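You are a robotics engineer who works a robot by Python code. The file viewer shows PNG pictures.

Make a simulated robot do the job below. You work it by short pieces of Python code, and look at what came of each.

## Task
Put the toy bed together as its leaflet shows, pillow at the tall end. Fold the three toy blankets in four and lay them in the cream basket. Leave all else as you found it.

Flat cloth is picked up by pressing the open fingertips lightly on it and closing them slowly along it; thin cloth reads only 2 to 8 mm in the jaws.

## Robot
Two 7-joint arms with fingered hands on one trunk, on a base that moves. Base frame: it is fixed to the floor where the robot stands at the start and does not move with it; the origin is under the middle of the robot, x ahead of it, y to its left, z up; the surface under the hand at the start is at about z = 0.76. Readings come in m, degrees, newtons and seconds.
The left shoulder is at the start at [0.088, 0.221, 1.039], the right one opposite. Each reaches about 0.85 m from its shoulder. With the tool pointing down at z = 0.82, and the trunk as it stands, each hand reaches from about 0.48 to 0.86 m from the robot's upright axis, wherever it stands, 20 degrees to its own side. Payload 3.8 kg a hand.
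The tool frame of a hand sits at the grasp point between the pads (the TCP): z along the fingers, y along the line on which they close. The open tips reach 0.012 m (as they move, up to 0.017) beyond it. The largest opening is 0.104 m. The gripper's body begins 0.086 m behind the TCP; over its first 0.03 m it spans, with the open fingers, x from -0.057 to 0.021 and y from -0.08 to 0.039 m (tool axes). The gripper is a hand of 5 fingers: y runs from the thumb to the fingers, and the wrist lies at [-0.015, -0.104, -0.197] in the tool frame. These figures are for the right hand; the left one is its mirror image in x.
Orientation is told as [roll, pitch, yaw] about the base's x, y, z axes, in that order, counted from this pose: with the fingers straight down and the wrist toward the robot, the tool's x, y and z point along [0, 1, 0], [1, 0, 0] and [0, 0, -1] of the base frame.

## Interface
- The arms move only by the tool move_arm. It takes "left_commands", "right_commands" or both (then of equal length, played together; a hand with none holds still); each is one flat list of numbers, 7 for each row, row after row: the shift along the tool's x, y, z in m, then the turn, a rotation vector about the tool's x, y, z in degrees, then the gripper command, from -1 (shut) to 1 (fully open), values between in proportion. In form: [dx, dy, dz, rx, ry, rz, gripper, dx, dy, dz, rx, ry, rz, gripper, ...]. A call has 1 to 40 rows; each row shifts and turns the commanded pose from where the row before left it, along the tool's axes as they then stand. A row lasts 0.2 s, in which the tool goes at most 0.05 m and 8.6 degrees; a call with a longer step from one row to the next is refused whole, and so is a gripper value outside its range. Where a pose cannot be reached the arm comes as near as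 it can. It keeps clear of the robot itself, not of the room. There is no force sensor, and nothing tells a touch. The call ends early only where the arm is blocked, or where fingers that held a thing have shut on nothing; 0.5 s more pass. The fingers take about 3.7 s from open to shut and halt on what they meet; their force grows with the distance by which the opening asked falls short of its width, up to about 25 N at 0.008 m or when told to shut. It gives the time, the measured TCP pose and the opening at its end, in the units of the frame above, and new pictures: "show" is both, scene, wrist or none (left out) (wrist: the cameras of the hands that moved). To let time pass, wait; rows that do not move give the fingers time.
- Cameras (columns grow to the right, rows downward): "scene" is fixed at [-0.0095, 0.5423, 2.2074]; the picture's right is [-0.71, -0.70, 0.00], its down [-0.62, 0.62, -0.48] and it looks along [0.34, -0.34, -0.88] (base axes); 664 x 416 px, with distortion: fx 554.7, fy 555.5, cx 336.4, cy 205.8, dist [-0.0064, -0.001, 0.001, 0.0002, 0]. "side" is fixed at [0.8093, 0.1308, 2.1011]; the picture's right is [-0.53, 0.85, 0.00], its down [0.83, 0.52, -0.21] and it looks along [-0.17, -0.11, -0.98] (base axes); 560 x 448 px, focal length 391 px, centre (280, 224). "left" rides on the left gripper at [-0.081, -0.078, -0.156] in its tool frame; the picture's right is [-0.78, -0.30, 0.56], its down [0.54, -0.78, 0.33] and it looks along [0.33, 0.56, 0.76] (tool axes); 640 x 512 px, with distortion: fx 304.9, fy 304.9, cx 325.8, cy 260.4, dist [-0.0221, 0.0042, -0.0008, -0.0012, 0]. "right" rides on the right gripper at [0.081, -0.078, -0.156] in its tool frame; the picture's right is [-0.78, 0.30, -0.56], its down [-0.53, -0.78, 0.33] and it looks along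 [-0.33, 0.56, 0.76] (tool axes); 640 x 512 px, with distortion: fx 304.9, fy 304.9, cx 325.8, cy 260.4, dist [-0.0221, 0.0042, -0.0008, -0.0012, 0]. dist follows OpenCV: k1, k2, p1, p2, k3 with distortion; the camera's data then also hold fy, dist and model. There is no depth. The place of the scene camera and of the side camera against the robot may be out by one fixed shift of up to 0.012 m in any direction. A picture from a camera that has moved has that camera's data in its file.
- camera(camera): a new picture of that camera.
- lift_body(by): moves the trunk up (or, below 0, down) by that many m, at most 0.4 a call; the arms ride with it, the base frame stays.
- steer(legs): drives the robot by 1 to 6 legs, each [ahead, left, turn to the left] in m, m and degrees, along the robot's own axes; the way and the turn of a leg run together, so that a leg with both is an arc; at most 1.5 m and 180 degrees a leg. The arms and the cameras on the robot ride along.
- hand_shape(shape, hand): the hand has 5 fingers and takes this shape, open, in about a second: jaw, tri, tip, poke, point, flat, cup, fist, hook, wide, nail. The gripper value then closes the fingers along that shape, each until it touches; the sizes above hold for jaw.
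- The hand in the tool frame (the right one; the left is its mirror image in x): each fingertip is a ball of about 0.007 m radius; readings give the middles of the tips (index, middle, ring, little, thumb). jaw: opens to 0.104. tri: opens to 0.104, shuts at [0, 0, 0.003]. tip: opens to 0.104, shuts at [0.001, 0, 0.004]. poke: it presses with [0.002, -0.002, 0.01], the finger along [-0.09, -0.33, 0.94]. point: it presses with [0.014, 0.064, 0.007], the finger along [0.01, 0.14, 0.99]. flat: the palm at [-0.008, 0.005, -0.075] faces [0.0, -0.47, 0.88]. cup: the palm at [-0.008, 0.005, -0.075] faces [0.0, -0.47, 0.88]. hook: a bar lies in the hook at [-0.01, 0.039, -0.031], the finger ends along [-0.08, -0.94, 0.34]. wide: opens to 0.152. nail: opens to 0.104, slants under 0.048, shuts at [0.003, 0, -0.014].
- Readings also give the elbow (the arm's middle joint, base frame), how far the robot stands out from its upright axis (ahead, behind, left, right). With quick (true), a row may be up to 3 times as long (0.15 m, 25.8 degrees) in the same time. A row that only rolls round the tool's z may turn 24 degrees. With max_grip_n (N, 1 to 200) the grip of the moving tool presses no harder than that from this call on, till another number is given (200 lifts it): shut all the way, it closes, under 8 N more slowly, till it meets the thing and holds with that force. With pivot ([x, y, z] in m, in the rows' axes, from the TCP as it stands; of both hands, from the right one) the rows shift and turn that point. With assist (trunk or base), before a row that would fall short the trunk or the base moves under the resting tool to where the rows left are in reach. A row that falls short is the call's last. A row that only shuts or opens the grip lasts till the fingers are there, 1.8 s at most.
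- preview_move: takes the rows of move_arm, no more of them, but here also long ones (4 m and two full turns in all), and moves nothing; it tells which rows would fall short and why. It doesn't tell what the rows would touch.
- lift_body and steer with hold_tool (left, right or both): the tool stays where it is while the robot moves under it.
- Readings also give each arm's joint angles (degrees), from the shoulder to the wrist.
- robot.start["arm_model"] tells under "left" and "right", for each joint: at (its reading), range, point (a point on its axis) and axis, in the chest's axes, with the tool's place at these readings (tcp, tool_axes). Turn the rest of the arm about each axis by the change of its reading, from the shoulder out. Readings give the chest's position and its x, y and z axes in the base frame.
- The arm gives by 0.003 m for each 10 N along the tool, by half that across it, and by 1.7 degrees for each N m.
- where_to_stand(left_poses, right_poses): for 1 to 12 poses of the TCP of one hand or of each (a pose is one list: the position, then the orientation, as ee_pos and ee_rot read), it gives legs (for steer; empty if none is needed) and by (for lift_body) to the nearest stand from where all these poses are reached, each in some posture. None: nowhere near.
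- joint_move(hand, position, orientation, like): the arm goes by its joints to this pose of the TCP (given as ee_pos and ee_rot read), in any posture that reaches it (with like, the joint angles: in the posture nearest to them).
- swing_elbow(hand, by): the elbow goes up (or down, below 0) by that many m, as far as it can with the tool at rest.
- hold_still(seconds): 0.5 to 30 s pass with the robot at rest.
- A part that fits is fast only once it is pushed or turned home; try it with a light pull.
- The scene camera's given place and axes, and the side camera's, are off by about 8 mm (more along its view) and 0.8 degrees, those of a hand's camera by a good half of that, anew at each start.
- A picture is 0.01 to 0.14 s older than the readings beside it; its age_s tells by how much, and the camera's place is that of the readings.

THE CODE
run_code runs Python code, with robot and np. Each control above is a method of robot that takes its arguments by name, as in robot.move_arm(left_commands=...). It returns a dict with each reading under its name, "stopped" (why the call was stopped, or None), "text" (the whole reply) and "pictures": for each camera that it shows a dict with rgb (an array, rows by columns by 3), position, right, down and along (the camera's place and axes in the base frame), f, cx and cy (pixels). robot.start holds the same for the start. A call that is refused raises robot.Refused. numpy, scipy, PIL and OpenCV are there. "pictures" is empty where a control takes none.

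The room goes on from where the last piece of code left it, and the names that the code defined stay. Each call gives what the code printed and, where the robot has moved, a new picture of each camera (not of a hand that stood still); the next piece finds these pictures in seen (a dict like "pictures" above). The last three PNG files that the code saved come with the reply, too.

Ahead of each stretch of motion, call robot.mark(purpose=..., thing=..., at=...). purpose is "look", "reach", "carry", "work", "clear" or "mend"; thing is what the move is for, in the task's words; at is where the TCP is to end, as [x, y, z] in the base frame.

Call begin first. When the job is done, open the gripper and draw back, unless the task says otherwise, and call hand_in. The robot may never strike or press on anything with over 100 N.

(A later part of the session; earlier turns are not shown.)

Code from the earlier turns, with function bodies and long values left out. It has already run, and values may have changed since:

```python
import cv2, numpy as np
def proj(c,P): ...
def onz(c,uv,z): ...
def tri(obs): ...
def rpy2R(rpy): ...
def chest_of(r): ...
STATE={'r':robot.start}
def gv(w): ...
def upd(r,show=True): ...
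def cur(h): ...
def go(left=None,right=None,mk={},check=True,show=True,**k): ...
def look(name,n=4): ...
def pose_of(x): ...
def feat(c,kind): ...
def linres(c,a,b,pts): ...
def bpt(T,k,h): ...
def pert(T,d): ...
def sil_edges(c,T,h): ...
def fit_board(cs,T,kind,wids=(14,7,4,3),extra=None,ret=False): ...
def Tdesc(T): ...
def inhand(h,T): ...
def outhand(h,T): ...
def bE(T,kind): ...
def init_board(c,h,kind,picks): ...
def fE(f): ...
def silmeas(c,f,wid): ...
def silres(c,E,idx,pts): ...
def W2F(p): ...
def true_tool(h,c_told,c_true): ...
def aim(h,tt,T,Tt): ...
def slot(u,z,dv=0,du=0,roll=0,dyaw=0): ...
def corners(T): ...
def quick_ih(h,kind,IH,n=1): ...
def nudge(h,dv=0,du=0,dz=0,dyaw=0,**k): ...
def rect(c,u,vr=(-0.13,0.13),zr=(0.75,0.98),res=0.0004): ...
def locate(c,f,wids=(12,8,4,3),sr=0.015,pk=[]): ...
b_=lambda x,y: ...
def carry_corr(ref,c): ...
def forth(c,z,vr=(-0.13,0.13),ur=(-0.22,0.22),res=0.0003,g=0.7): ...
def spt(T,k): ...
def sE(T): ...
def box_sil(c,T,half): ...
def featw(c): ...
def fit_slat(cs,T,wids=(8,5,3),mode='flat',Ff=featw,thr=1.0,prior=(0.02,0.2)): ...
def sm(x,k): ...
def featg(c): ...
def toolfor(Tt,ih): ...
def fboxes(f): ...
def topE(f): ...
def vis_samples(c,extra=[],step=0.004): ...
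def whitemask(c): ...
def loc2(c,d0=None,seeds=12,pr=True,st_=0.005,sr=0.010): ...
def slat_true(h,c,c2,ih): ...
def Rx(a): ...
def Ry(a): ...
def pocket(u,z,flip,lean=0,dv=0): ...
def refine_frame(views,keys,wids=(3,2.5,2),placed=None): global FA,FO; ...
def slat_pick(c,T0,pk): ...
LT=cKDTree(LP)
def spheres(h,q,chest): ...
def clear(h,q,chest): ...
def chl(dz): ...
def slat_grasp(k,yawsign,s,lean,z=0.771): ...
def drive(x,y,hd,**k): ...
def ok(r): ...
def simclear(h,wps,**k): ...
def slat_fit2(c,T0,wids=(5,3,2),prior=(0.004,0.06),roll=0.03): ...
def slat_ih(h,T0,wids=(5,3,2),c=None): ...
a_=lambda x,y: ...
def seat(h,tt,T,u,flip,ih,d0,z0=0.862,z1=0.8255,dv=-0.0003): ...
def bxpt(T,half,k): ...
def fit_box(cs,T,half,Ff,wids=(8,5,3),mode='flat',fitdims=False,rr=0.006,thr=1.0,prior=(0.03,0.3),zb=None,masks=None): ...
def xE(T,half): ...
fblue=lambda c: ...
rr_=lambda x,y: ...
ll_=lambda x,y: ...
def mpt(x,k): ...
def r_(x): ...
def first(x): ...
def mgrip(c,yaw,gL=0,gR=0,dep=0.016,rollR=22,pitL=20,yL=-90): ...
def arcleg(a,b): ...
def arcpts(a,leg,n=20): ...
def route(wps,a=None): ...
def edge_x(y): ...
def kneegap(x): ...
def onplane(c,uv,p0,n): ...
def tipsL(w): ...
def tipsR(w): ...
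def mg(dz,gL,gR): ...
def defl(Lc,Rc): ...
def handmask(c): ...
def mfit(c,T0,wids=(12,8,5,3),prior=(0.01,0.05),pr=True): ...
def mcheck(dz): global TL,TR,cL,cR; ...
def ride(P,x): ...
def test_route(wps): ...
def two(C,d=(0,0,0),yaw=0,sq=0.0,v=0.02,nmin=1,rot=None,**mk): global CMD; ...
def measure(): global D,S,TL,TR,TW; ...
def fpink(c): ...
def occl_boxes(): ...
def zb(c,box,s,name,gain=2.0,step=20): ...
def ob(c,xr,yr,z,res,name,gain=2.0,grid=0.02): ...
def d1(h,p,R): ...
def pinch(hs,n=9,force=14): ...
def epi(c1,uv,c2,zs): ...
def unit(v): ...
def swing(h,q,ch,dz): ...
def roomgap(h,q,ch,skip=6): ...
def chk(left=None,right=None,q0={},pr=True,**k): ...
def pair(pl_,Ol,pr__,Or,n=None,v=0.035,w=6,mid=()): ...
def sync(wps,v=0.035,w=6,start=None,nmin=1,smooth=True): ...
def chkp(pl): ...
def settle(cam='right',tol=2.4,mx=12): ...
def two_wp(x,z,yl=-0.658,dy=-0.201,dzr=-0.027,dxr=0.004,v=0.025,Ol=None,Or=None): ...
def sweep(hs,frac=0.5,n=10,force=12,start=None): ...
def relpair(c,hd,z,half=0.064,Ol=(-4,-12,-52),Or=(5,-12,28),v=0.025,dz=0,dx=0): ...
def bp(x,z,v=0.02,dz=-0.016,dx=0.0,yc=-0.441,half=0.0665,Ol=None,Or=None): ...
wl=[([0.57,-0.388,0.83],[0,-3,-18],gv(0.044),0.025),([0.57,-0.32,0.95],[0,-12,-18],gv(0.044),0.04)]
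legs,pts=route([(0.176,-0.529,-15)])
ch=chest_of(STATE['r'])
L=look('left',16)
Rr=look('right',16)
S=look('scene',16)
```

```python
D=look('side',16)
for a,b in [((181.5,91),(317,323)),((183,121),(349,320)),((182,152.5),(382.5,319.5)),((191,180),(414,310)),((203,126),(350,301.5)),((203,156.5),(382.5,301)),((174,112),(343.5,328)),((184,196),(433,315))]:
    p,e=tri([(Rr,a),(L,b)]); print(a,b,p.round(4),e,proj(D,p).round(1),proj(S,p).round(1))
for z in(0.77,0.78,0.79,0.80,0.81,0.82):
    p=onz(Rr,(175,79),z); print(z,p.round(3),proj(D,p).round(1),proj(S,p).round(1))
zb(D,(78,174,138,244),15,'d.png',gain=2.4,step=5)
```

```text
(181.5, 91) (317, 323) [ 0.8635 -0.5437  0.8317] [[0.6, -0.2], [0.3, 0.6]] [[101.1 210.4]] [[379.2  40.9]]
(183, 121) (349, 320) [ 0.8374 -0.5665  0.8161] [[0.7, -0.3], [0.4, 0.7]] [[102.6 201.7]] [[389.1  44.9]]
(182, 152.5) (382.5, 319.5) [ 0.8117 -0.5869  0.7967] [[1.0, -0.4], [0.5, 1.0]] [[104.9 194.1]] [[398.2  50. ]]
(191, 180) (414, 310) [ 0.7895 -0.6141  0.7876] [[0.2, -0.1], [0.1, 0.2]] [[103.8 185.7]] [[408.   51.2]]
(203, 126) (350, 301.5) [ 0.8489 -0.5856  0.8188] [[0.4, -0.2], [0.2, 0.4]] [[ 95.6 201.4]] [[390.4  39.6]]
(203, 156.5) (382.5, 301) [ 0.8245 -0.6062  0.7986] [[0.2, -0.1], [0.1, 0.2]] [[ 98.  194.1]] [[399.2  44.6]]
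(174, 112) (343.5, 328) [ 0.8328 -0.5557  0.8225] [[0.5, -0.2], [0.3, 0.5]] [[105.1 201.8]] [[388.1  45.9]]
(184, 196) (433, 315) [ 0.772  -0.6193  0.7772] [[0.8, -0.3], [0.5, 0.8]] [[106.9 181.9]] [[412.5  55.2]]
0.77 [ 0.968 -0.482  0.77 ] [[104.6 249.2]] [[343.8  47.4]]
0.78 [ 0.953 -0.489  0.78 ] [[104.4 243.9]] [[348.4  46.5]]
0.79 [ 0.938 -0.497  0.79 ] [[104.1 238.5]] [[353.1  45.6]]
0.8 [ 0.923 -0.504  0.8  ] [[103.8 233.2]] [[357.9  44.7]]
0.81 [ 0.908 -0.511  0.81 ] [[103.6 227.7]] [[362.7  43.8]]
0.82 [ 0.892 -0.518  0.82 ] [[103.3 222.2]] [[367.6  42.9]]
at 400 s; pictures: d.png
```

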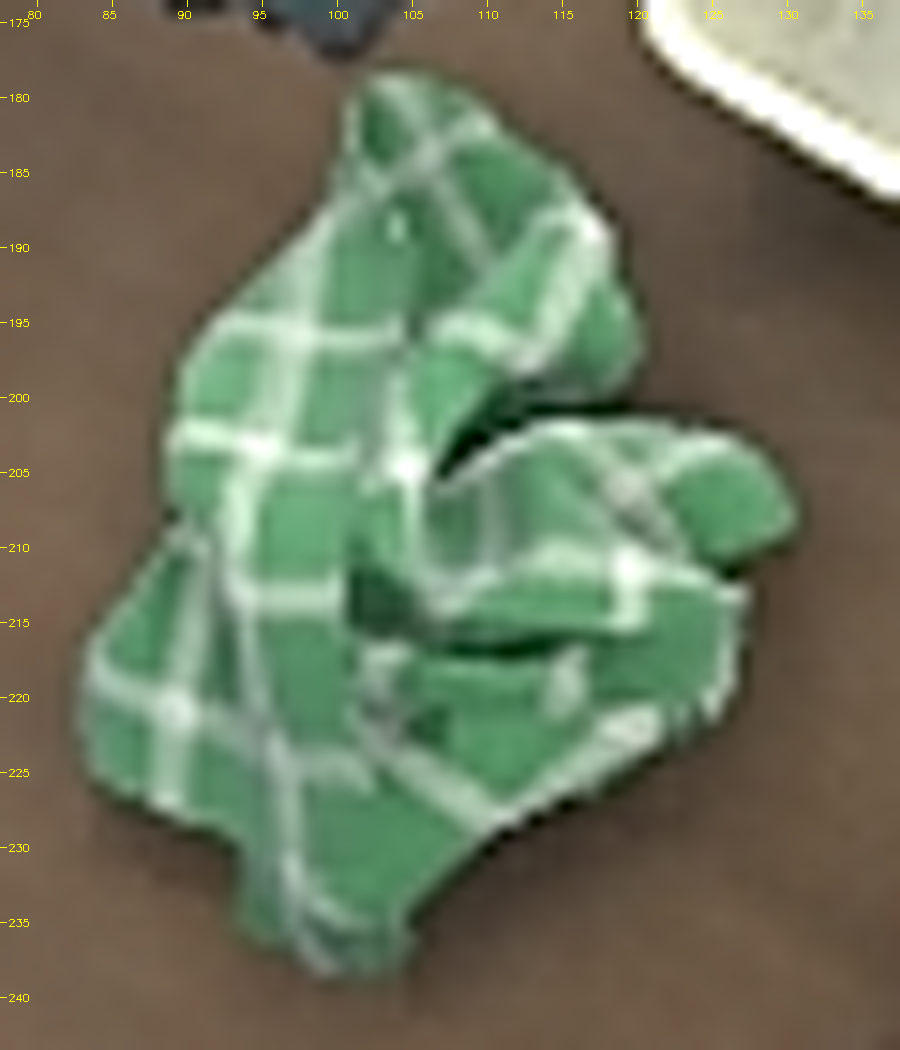

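```python
wl=[([0.895,-0.485,0.90],[0,4,-32],gv(0.044),0.04)]
chk(left=wl)
robot.mark(purpose='reach',thing='green toy blanket (corner)',at=[0.93,-0.505,0.79])
r=go(left=wl)
L0=L; L=look('left',12)
zb(L,(280,190,560,440),4,'l.png',gain=2.2,step=20)
```

```text
6 rows; gaps L,R,between, -err [ 0.111  0.227  0.116 -0.   ] {'left': ([107.0, 47.0, -82.0, 78.0, 80.0, -67.0, 16.0], [0.58, -0.21, 1.05])}
6 rows: ['every row is in reach']
t 401.3 stopped: None base [0.1782, -0.5282, -15.4] chest [0.2232, -0.5389, 1.0518]
  left [0.8951, -0.4843, 0.9004] [0.0, 4.3, -32.2] w 0.0436 q [108.8, 46.6, -84.1, 77.7, 82.0, -66.8, 15.4] elb [0.5833, -0.2089, 1.057]
  right [0.6136, -0.7689, 0.9306] [2.8, -10.3, 3.1] w 0.0284 q [122.1, 68.0, -93.5, 136.8, 65.3, -63.0, 59.5] elb [0.26, -1.0482, 1.078]
   ["left joints allow a turn about the tool's z of: [60.0, -110.0]"]
at 401 s; pictures: scene, left, side, l.png
```

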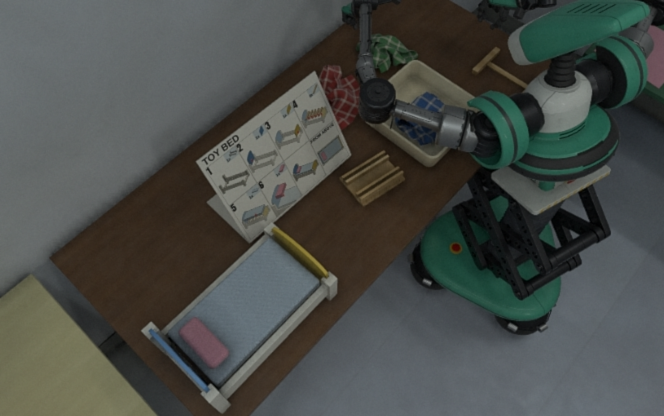

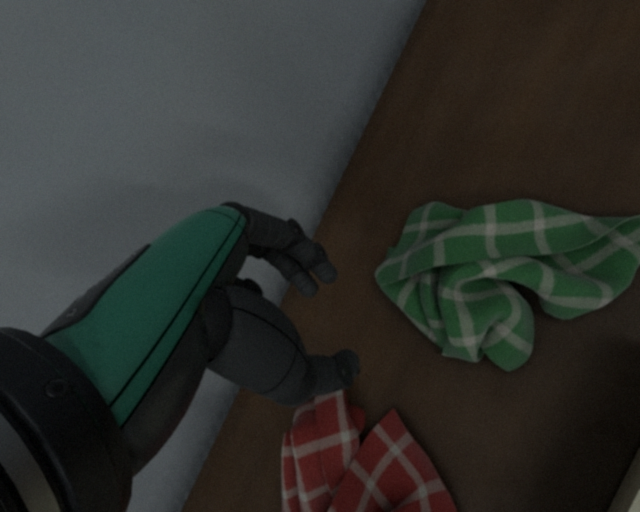

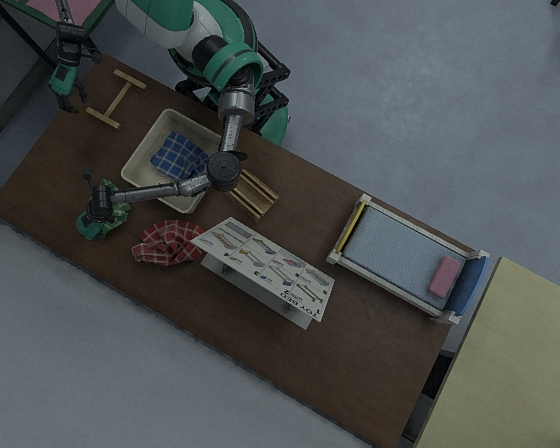

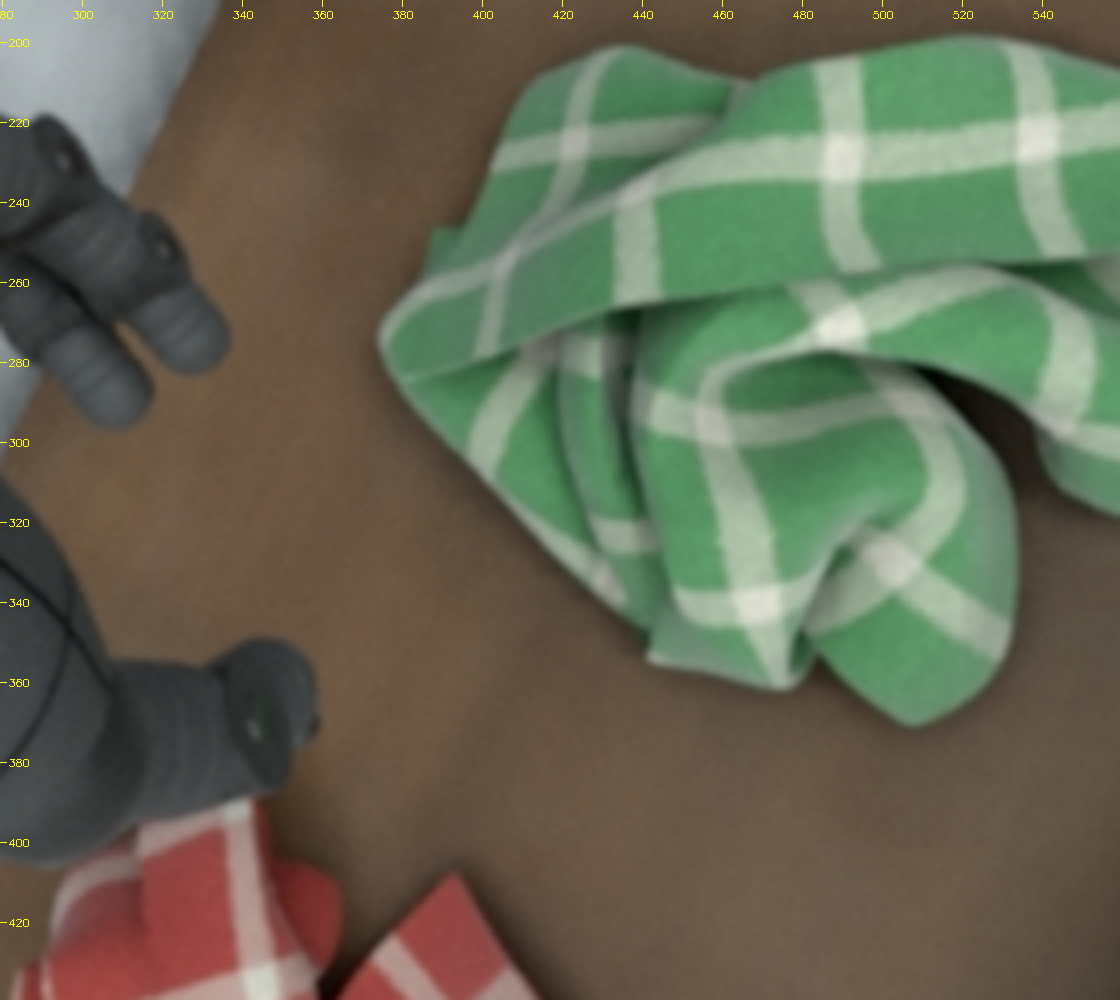

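```python
L=look('left',24)
zb(L,(365,230,505,370),8,'l.png',gain=2.6,step=10)
for a,b in [((181.5,91),(439,265)),((183,121),(494,257)),((203,126),(490,228)),((174,112),(490,271)),((160,99),(458,295)),((127,92),(469,340)),((160,128),(506,290)),((99.5,124.5),(508,371)),((175,79),(380,285)),((175,79),(400,278))]:
    p,e=tri([(Rr,a),(L,b)]); print(a,b,p.round(4),e,proj(D,p).round(1),proj(S,p).round(1))
for uv in[(380,285),(441,354),(400,278),(374,273)]:
  for z in(0.77,0.78,0.79,0.80,0.81,0.82):
    p=onz(L,uv,z); print(uv,z,p.round(3),proj(D,p).round(1),proj(S,p).round(1),proj(Rr,p).round(1))
```

```text
(181.5, 91) (439, 265) [ 0.8707 -0.5426  0.8278] [[2.4, 0.3], [0.7, 3.5]] [[100.6 212.6]] [[377.3  40.8]]
(183, 121) (494, 257) [ 0.8421 -0.5665  0.8133] [[2.3, 0.2], [0.8, 3.4]] [[102.1 203.1]] [[388.   44.8]]
(203, 126) (490, 228) [ 0.8538 -0.5857  0.8164] [[1.9, 0.0], [0.7, 3.0]] [[ 95.1 202.7]] [[389.4  39.4]]
(174, 112) (490, 271) [ 0.8391 -0.5548  0.8185] [[2.2, 0.3], [0.7, 3.3]] [[104.7 203.7]] [[386.5  45.9]]
(160, 99) (458, 295) [ 0.8522 -0.5295  0.8119] [[2.4, 0.4], [0.6, 3.3]] [[109.1 211.2]] [[378.4  49.2]]
(127, 92) (469, 340) [ 0.8311 -0.503   0.8076] [[2.7, 0.8], [0.6, 3.6]] [[119.6 210.5]] [[377.5  57.5]]
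(160, 128) (506, 290) [ 0.827  -0.5499  0.7955] [[2.4, 0.4], [0.7, 3.4]] [[110.9 203.3]] [[387.5  53.5]]
(99.5, 124.5) (508, 371) [ 0.802  -0.4953  0.7667] [[2.6, 0.8], [0.6, 3.4]] [[131.  207.7]] [[381.4  71.9]]
(175, 79) (380, 285) [ 0.9184 -0.5081  0.8042] [[1.6, 0.2], [0.4, 2.1]] [[103.1 231.2]] [[359.7  43.9]]
(175, 79) (400, 278) [ 0.8967 -0.5202  0.8195] [[3.0, 0.4], [0.8, 4.2]] [[102.2 223. ]] [[367.   42.1]]
(380, 285) 0.77 [ 0.936 -0.509  0.77 ] [[104.  237.2]] [[355.8  48.2]] [[179.1  97. ]]
(380, 285) 0.78 [ 0.932 -0.509  0.78 ] [[103.6 235.5]] [[357.   46.8]] [[178.8  92.2]]
(380, 285) 0.79 [ 0.927 -0.509  0.79 ] [[103.1 233.8]] [[358.1  45.4]] [[178.6  87.2]]
(380, 285) 0.8 [ 0.922 -0.51   0.8  ] [[102.7 232. ]] [[359.3  44. ]] [[178.3  82. ]]
(380, 285) 0.81 [ 0.917 -0.51   0.81 ] [[102.2 230.2]] [[360.5  42.6]] [[178.   76.5]]
(380, 285) 0.82 [ 0.912 -0.51   0.82 ] [[101.8 228.4]] [[361.7  41.1]] [[177.7  70.8]]
(441, 354) 0.77 [ 0.853 -0.481  0.77 ] [[125.2 221.4]] [[367.8  65.4]] [[121.4 101.7]]
(441, 354) 0.78 [ 0.851 -0.482  0.78 ] [[124.2 220.2]] [[368.6  63.5]] [[122.   96.1]]
(441, 354) 0.79 [ 0.849 -0.483  0.79 ] [[123.1 218.9]] [[369.4  61.5]] [[122.5  90.2]]
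(441, 354) 0.8 [ 0.847 -0.484  0.8  ] [[122.1 217.6]] [[370.2  59.6]] [[123.1  84.1]]
(441, 354) 0.81 [ 0.845 -0.486  0.81 ] [[121.  216.3]] [[371.   57.6]] [[123.8  77.7]]
(441, 354) 0.82 [ 0.843 -0.487  0.82 ] [[120.  214.9]] [[371.9  55.6]] [[124.4  71.1]]
(400, 278) 0.77 [ 0.921 -0.525  0.77 ] [[103.2 231. ]] [[362.3  48.2]] [[182.6 107.5]]
(400, 278) 0.78 [ 0.916 -0.525  0.78 ] [[102.8 229.5]] [[363.2  46.8]] [[182.3 102.5]]
(400, 278) 0.79 [ 0.912 -0.524  0.79 ] [[102.4 227.9]] [[364.2  45.4]] [[182.   97.3]]
(400, 278) 0.8 [ 0.908 -0.524  0.8  ] [[101.9 226.3]] [[365.2  44. ]] [[181.7  91.8]]
(400, 278) 0.81 [ 0.903 -0.523  0.81 ] [[101.5 224.7]] [[366.1  42.6]] [[181.4  86.1]]
(400, 278) 0.82 [ 0.899 -0.523  0.82 ] [[101.1 223.1]] [[367.1  41.2]] [[181.   80.1]]
(374, 273) 0.77 [ 0.949 -0.518  0.77 ] [[ 99.8 239.1]] [[354.8  45. ]] [[188.8  98.1]]
(374, 273) 0.78 [ 0.944 -0.517  0.78 ] [[ 99.5 237.3]] [[356.   43.7]] [[188.5  93.5]]
(374, 273) 0.79 [ 0.939 -0.517  0.79 ] [[ 99.2 235.5]] [[357.2  42.4]] [[188.1  88.6]]
(374, 273) 0.8 [ 0.933 -0.517  0.8  ] [[ 98.9 233.7]] [[358.4  41.1]] [[187.7  83.5]]
(374, 273) 0.81 [ 0.928 -0.517  0.81 ] [[ 98.5 231.8]] [[359.6  39.8]] [[187.3  78.1]]
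(374, 273) 0.82 [ 0.923 -0.517  0.82 ] [[ 98.2 230. ]] [[360.8  38.5]] [[186.8  72.4]]
at 401 s; pictures: l.png
```

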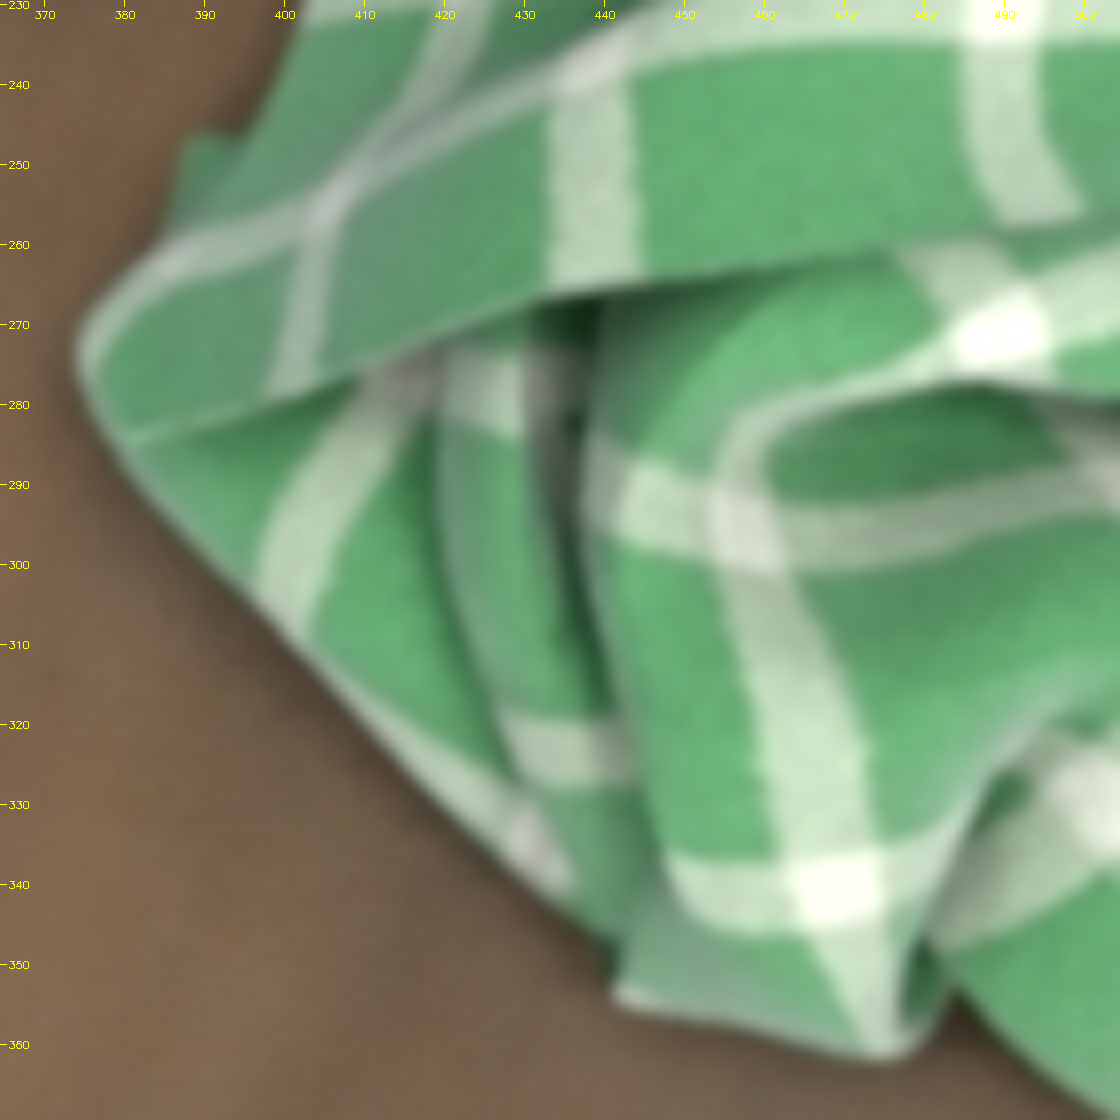

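```python
for a,b in [((317,323),(439,265.5)),((322,304),(439,237)),((349,320),(494,257.5)),((350,301.5),(490,228)),((343.5,328),(490,271)),((328,345),(458,295)),((382.5,301),(539,223)),((328,298),(423,225))]:
    p,e=tri([(L0,a),(L,b)]); print(a,b,p.round(4),e)
O=[0,6,-56]; R=rpy2R(O); P=np.array([0.876,-0.553,0.823])
tips=np.array(STATE['r']['left_fingertips'])
print((tips@R.T+P).round(3))
wl=[(P+[0,0,0.035],O,gv(0.05),0.035),(P,O,gv(0.05),0.015)]
chk(left=wl)
```

```text
(317, 323) (439, 265.5) [ 0.8734 -0.5442  0.8235] [[0.1, -0.8], [-0.1, 1.2]]
(322, 304) (439, 237) [ 0.8851 -0.5661  0.822 ] [[0.0, -0.2], [-0.0, 0.3]]
(349, 320) (494, 257.5) [ 0.8437 -0.5679  0.8107] [[0.1, -0.9], [-0.2, 1.4]]
(350, 301.5) (490, 228) [ 0.8556 -0.5875  0.8132] [[0.1, -1.1], [-0.1, 1.7]]
(343.5, 328) (490, 271) [ 0.8409 -0.5567  0.8146] [[0.1, -0.8], [-0.2, 1.3]]
(328, 345) (458, 295) [ 0.8542 -0.5303  0.8077] [[0.3, -1.4], [-0.3, 2.1]]
(382.5, 301) (539, 223) [ 0.8301 -0.6087  0.7931] [[0.1, -1.4], [-0.2, 2.2]]
(328, 298) (423, 225) [ 0.9167 -0.5784  0.7893] [[0.1, -0.6], [-0.1, 0.9]]
[[ 0.884 -0.582  0.816]
 [ 0.899 -0.572  0.816]
 [ 0.896 -0.538  0.879]
 [ 0.906 -0.531  0.886]
 [ 0.859 -0.528  0.823]]
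7 rows; gaps L,R,between, -err [ 0.107  0.228  0.216 -0.   ] {'left': ([99.0, 37.0, -81.0, 70.0, 88.0, -62.0, -10.0], [0.6, -0.25, 1.02])}
at 401 s; pictures: none, as the robot has not moved
```

```python
O=[0,6,-58]; P=np.array([0.879,-0.555,0.8165])
wl=[(P+[0,0,0.035],O,gv(0.044),0.035),(P,O,gv(0.044),0.015)]
m,Q=chk(left=wl)
hang=[(P+[0,0,0.06],[0,0,-55],-1,0.025),([0.84,-0.63,1.15],[0,-25,-20],-1,0.035)]
chk(left=hang,q0=Q,start={'left':(P,rpy2R(O))})
robot.mark(purpose='reach',thing='green toy blanket (top edge)',at=P.tolist())
r=go(left=wl,show=False)
r=pinch('left',n=6,force=12); d1('left',P,rpy2R(O))
L=look('left',6); Rr=look('right',6)
zb(L,(240,180,560,440),3,'l.png',gain=2.2,step=20)
zb(Rr,(80,10,280,220),5,'r.png',gain=2.2,step=20)
```

```text
7 rows; gaps L,R,between, -err [ 0.103  0.228  0.219 -0.   ] {'left': ([98.0, 36.0, -80.0, 68.0, 89.0, -62.0, -13.0], [0.6, -0.26, 1.01])}
12 rows; gaps L,R,between, -err [ 0.102  0.228  0.196 -0.   ] {'left': ([125.0, 32.0, -74.0, 88.0, 57.0, -78.0, 52.0], [0.59, -0.28, 1.13])}
7 rows: ['every row is in reach']
left dp [ 0.9 -1.5 -0.8] dR [-0.3 -0.2  0.2] w 0.0094 tips [[-9.2, 9.8, 1.8], [-0.7, -4.6, 0.8]]
at 406 s; pictures: scene, left, side, l.png, r.png
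```

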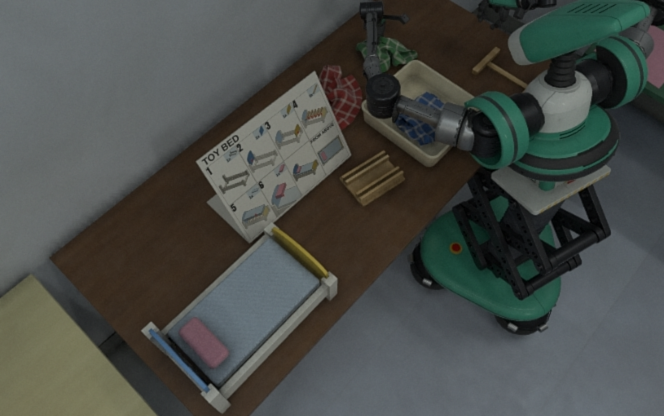

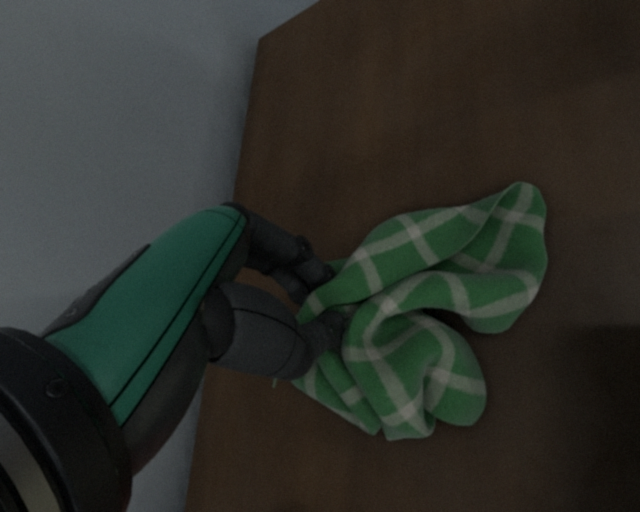

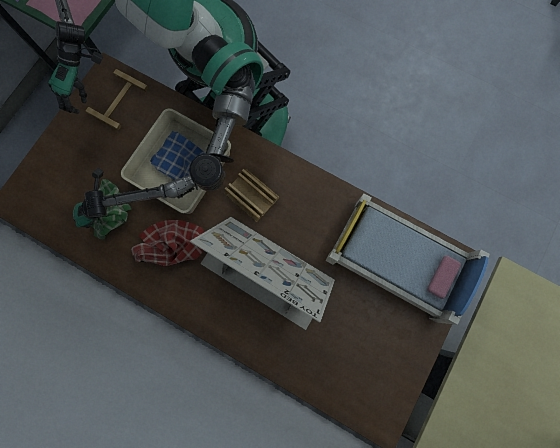

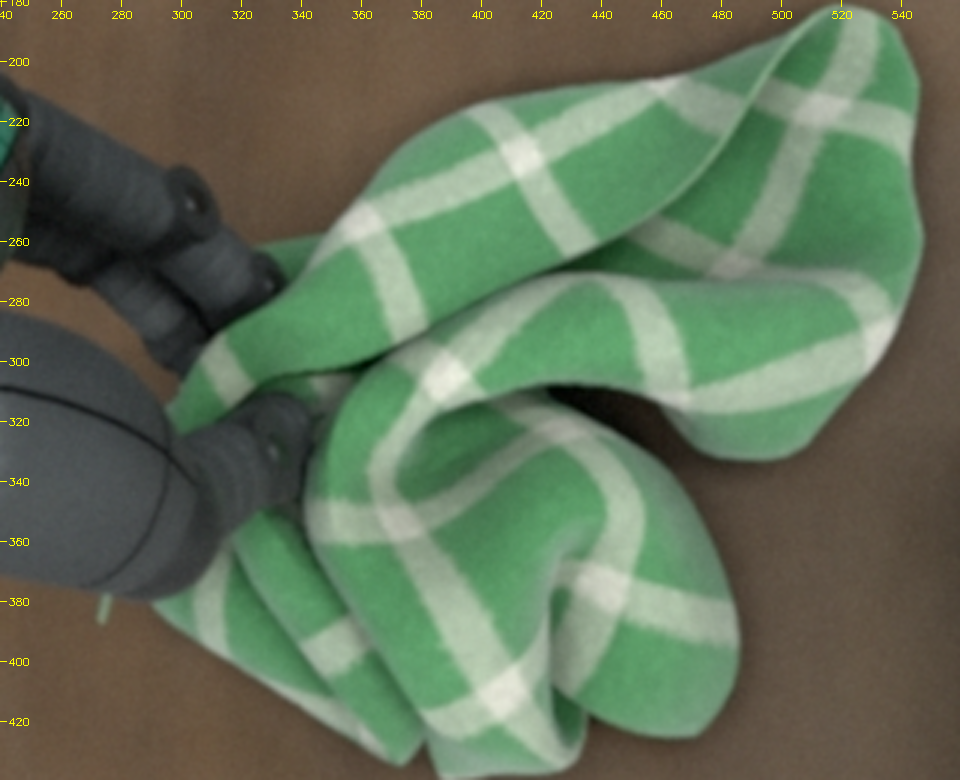

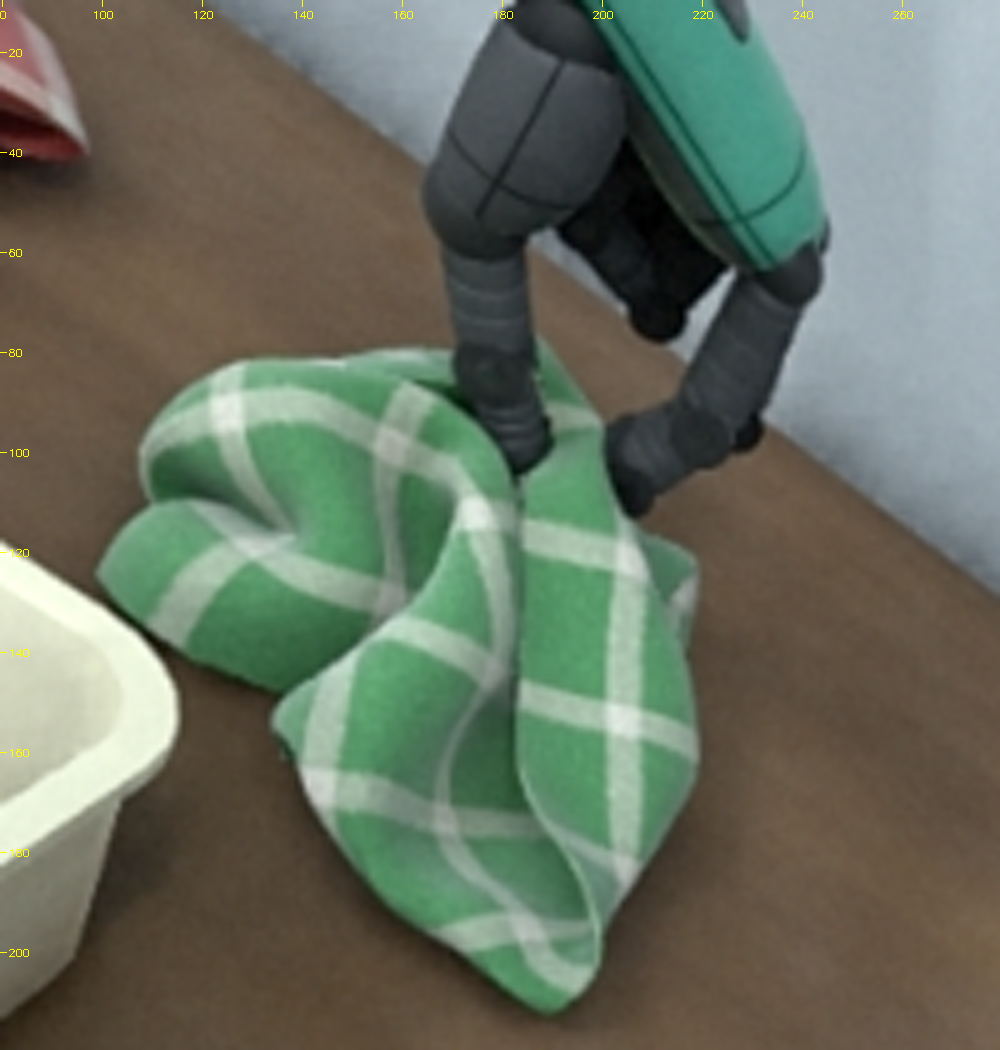

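```python
print(r['text'][:600])
robot.mark(purpose='carry',thing='green toy blanket (lift to let it hang)',at=[0.84,-0.63,1.15])
r=go(left=[(P+[0,0,0.06],[0,0,-55],-1,0.02),([0.87,-0.575,0.95],[0,-7,-45],-1,0.03)])
L=look('left',4); Rr=look('right',4)
zb(Rr,(0,0,320,256),3,'r.png',gain=2.2,step=20)
```

```text
time: 405.8
left_ee_pos: [0.8799, -0.5565, 0.8157]
left_ee_rot: [0.0, 5.6, -57.8]
left_gripper_width: 0.0094
left_shape: tri
left_fingertips: [[-0.0092, 0.0098, 0.0018], [0.0087, 0.009, 0.0031], [0.0257, -0.0038, -0.0663], [0.0371, -0.0047, -0.0703], [-0.0007, -0.0046, 0.0008]]
left_joint angles: [99.6, 36.3, -83.0, 68.2, 90.7, -60.5, -12.6]
left_elbow: [0.6011, -0.258, 1.018]
right_ee_pos: [0.6139, -0.769, 0.9301]
right_ee_rot: [2.9, -10.3, 3.1]
right_gripper_width: 0.0284
right_shape: tri
right_fingertips: [[0.0087, 0.0213, 0.0042], [-0.0093, 0.0207, 0.004], [-0.0247, -0.0064, -0.0559], [-0.
7 rows: ['every row is in reach']
t 407.8 stopped: None base [0.1782, -0.5282, -15.4] chest [0.2235, -0.5392, 1.0516]
  left [0.8699, -0.5766, 0.95] [0.0, -6.7, -45.1] w 0.0029 q [109.1, 43.1, -79.6, 84.0, 82.0, -60.2, 13.0] elb [0.5901, -0.225, 1.0601]
  right [0.6139, -0.7692, 0.9301] [2.9, -10.3, 3.1] w 0.0284 q [122.1, 68.0, -93.5, 136.8, 65.3, -63.0, 59.5] elb [0.26, -1.0482, 1.078]
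   ["left joints allow a turn about the tool's z of: [70.0, -130.0]"]
at 408 s; pictures: scene, left, side, r.png
```

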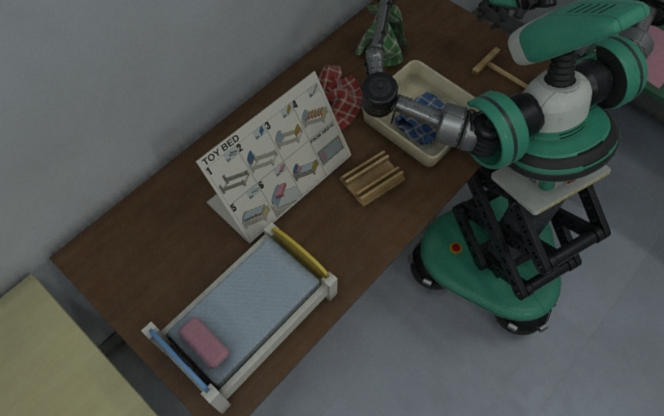

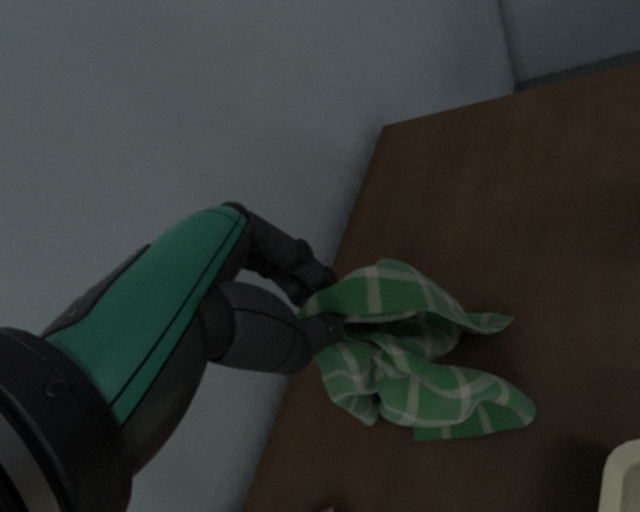

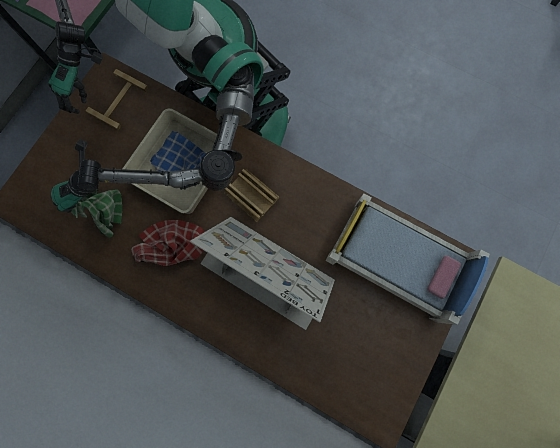

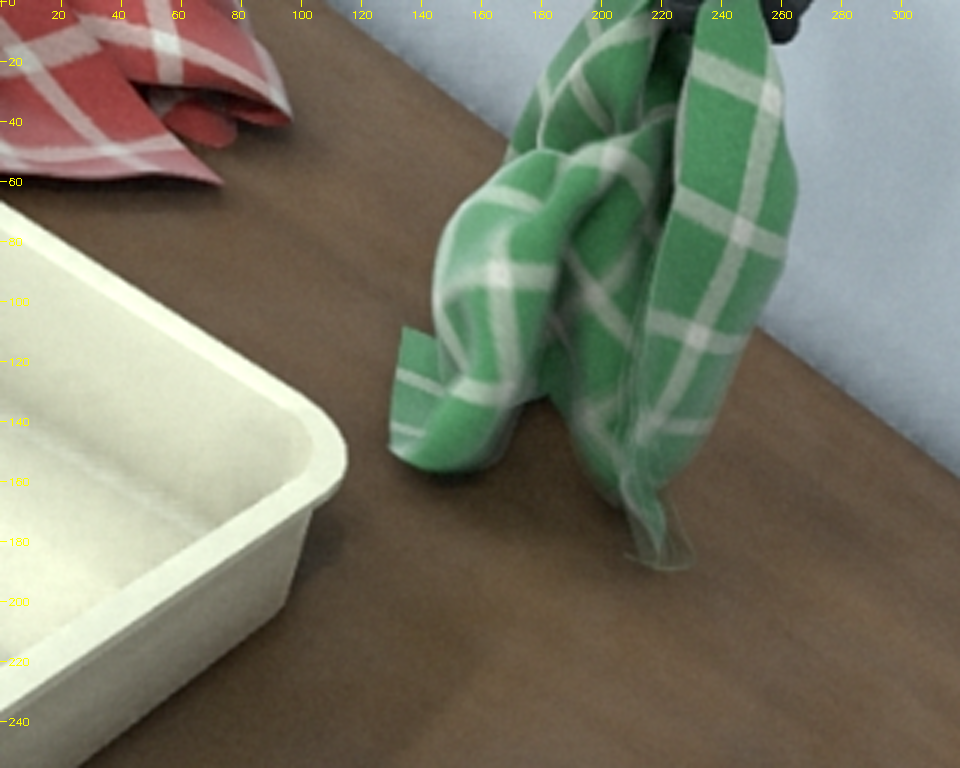

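```python
r=go(left=[([0.84,-0.63,1.12],[0,-24,-22],-1,0.03)])
settle()
L=look('left',6); Rr=look('right',6)
zb(Rr,(100,0,400,240),4,'r.png',gain=2.2,step=20)
zb(L,(260,240,560,512),4,'l.png',gain=2.2,step=20)
```

```text
8 rows: ['every row is in reach']
t 411.2 stopped: None base [0.1781, -0.5282, -15.4] chest [0.2229, -0.5388, 1.0532]
  left [0.84, -0.6294, 1.1204] [0.3, -24.3, -22.0] w 0.0029 q [125.1, 35.1, -79.3, 92.2, 58.7, -72.8, 53.6] elb [0.587, -0.2601, 1.1331]
  right [0.6138, -0.7691, 0.9301] [2.9, -10.3, 3.1] w 0.0284 q [121.8, 68.0, -93.7, 136.8, 65.0, -62.8, 59.5] elb [0.26, -1.048, 1.079]
   ["left joints allow a turn about the tool's z of: [100.0, -110.0]"]
settle 11 2317
at 413 s; pictures: scene, left, side, r.png, l.png
```

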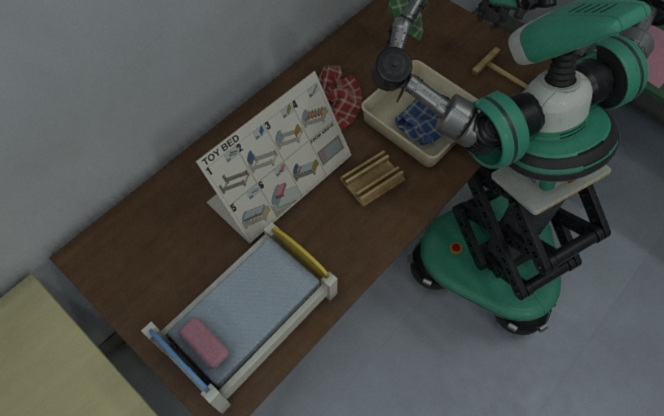

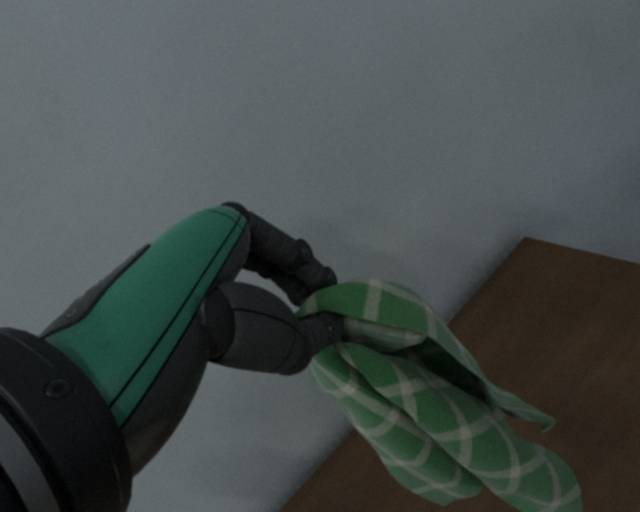

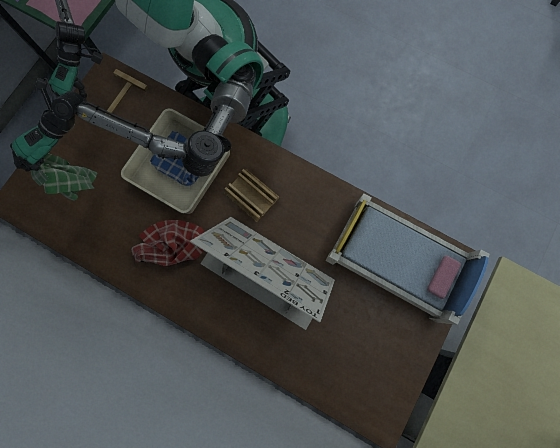

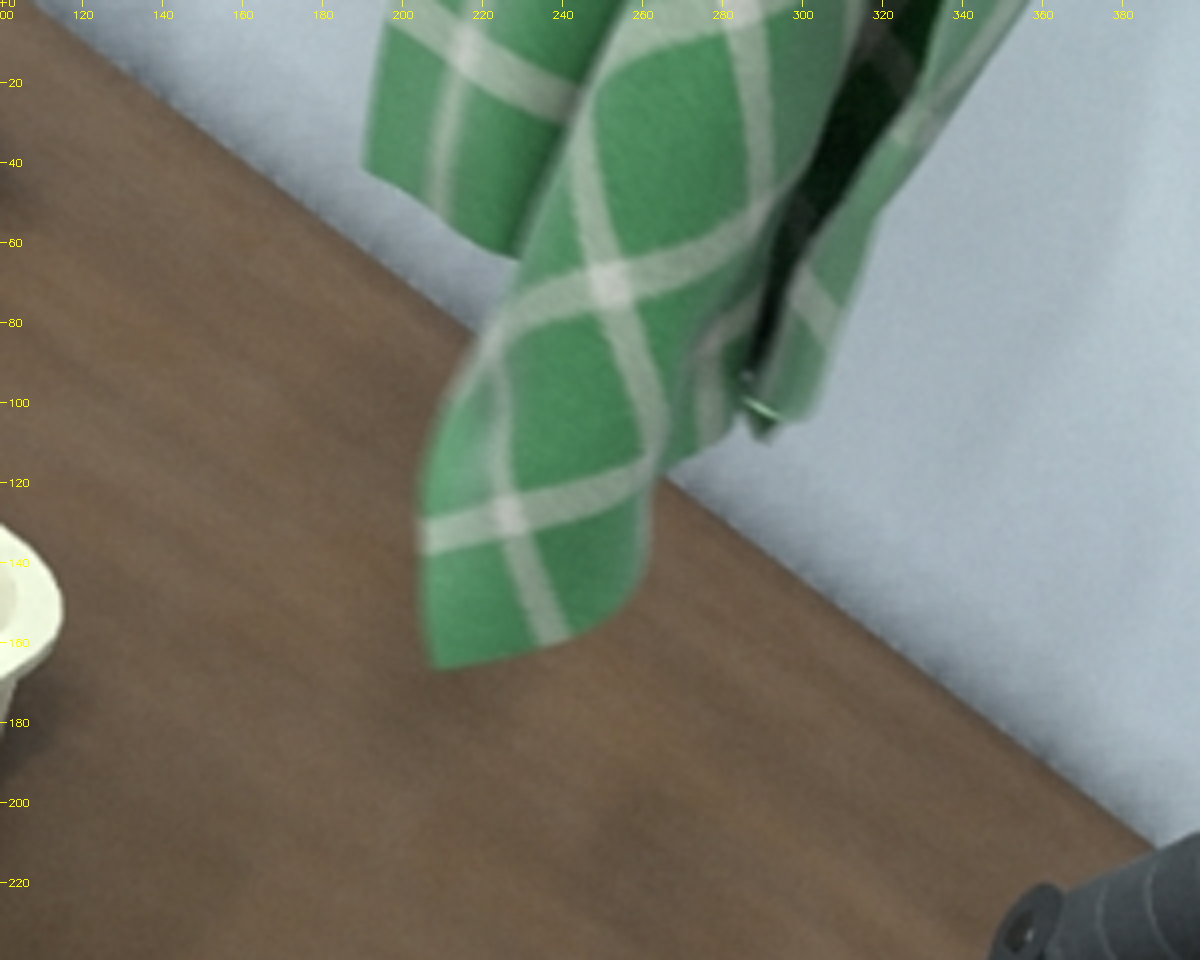

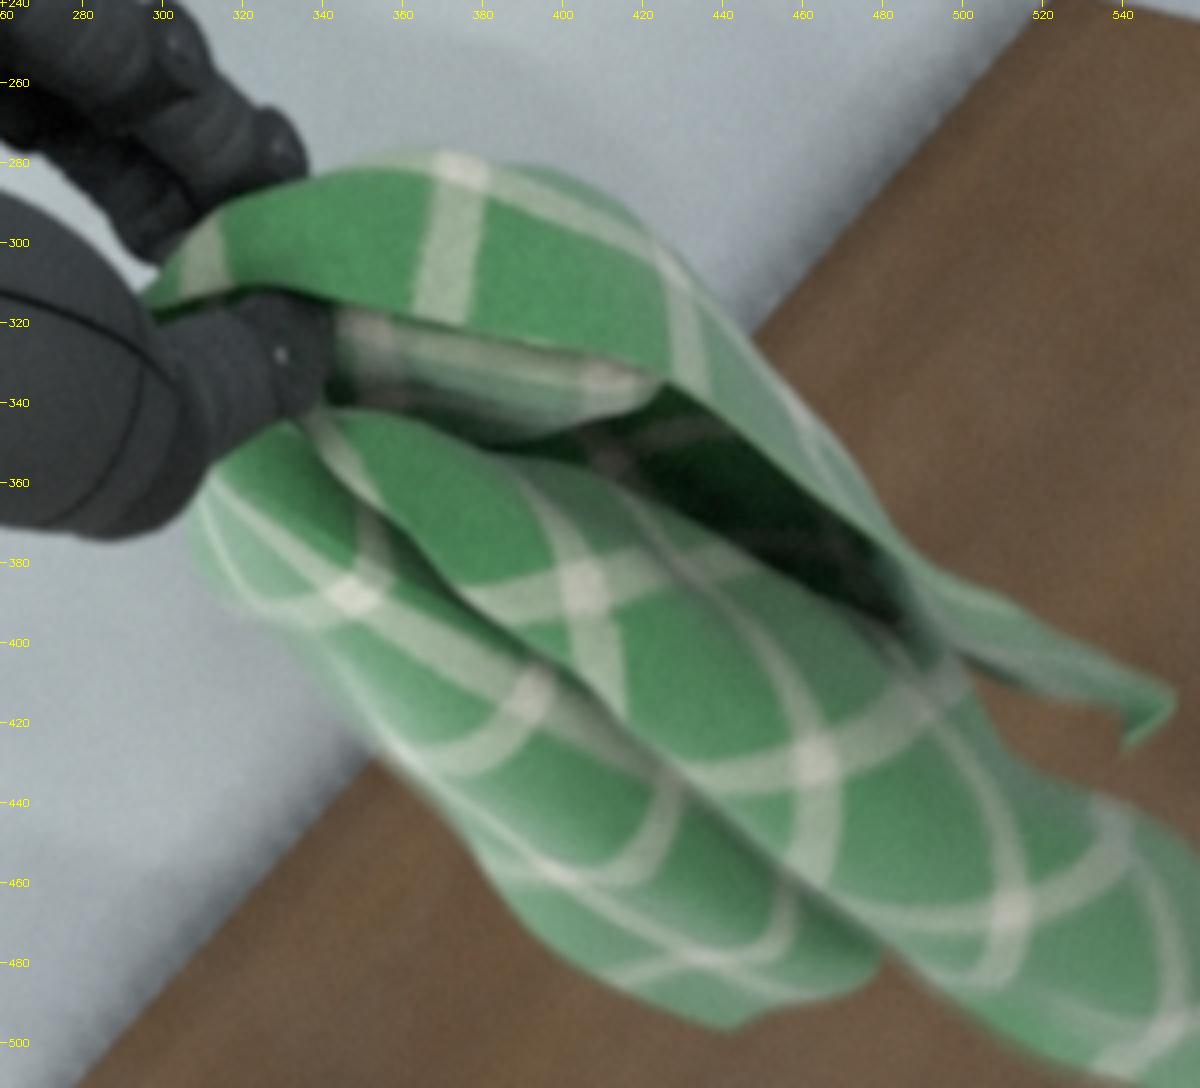

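```python
settle(mx=20)
L=look('left',6); Rr=look('right',6); D=look('side',6); S=look('scene',6)
zb(Rr,(100,0,400,240),4,'r.png',gain=2.2,step=20)
zb(L,(300,260,640,512),3,'l.png',gain=2.2,step=20)
zb(D,(0,120,130,220),8,'d.png',gain=2.2,step=10)
```

```text
settle 0 0
at 414 s; pictures: r.png, l.png, d.png
```

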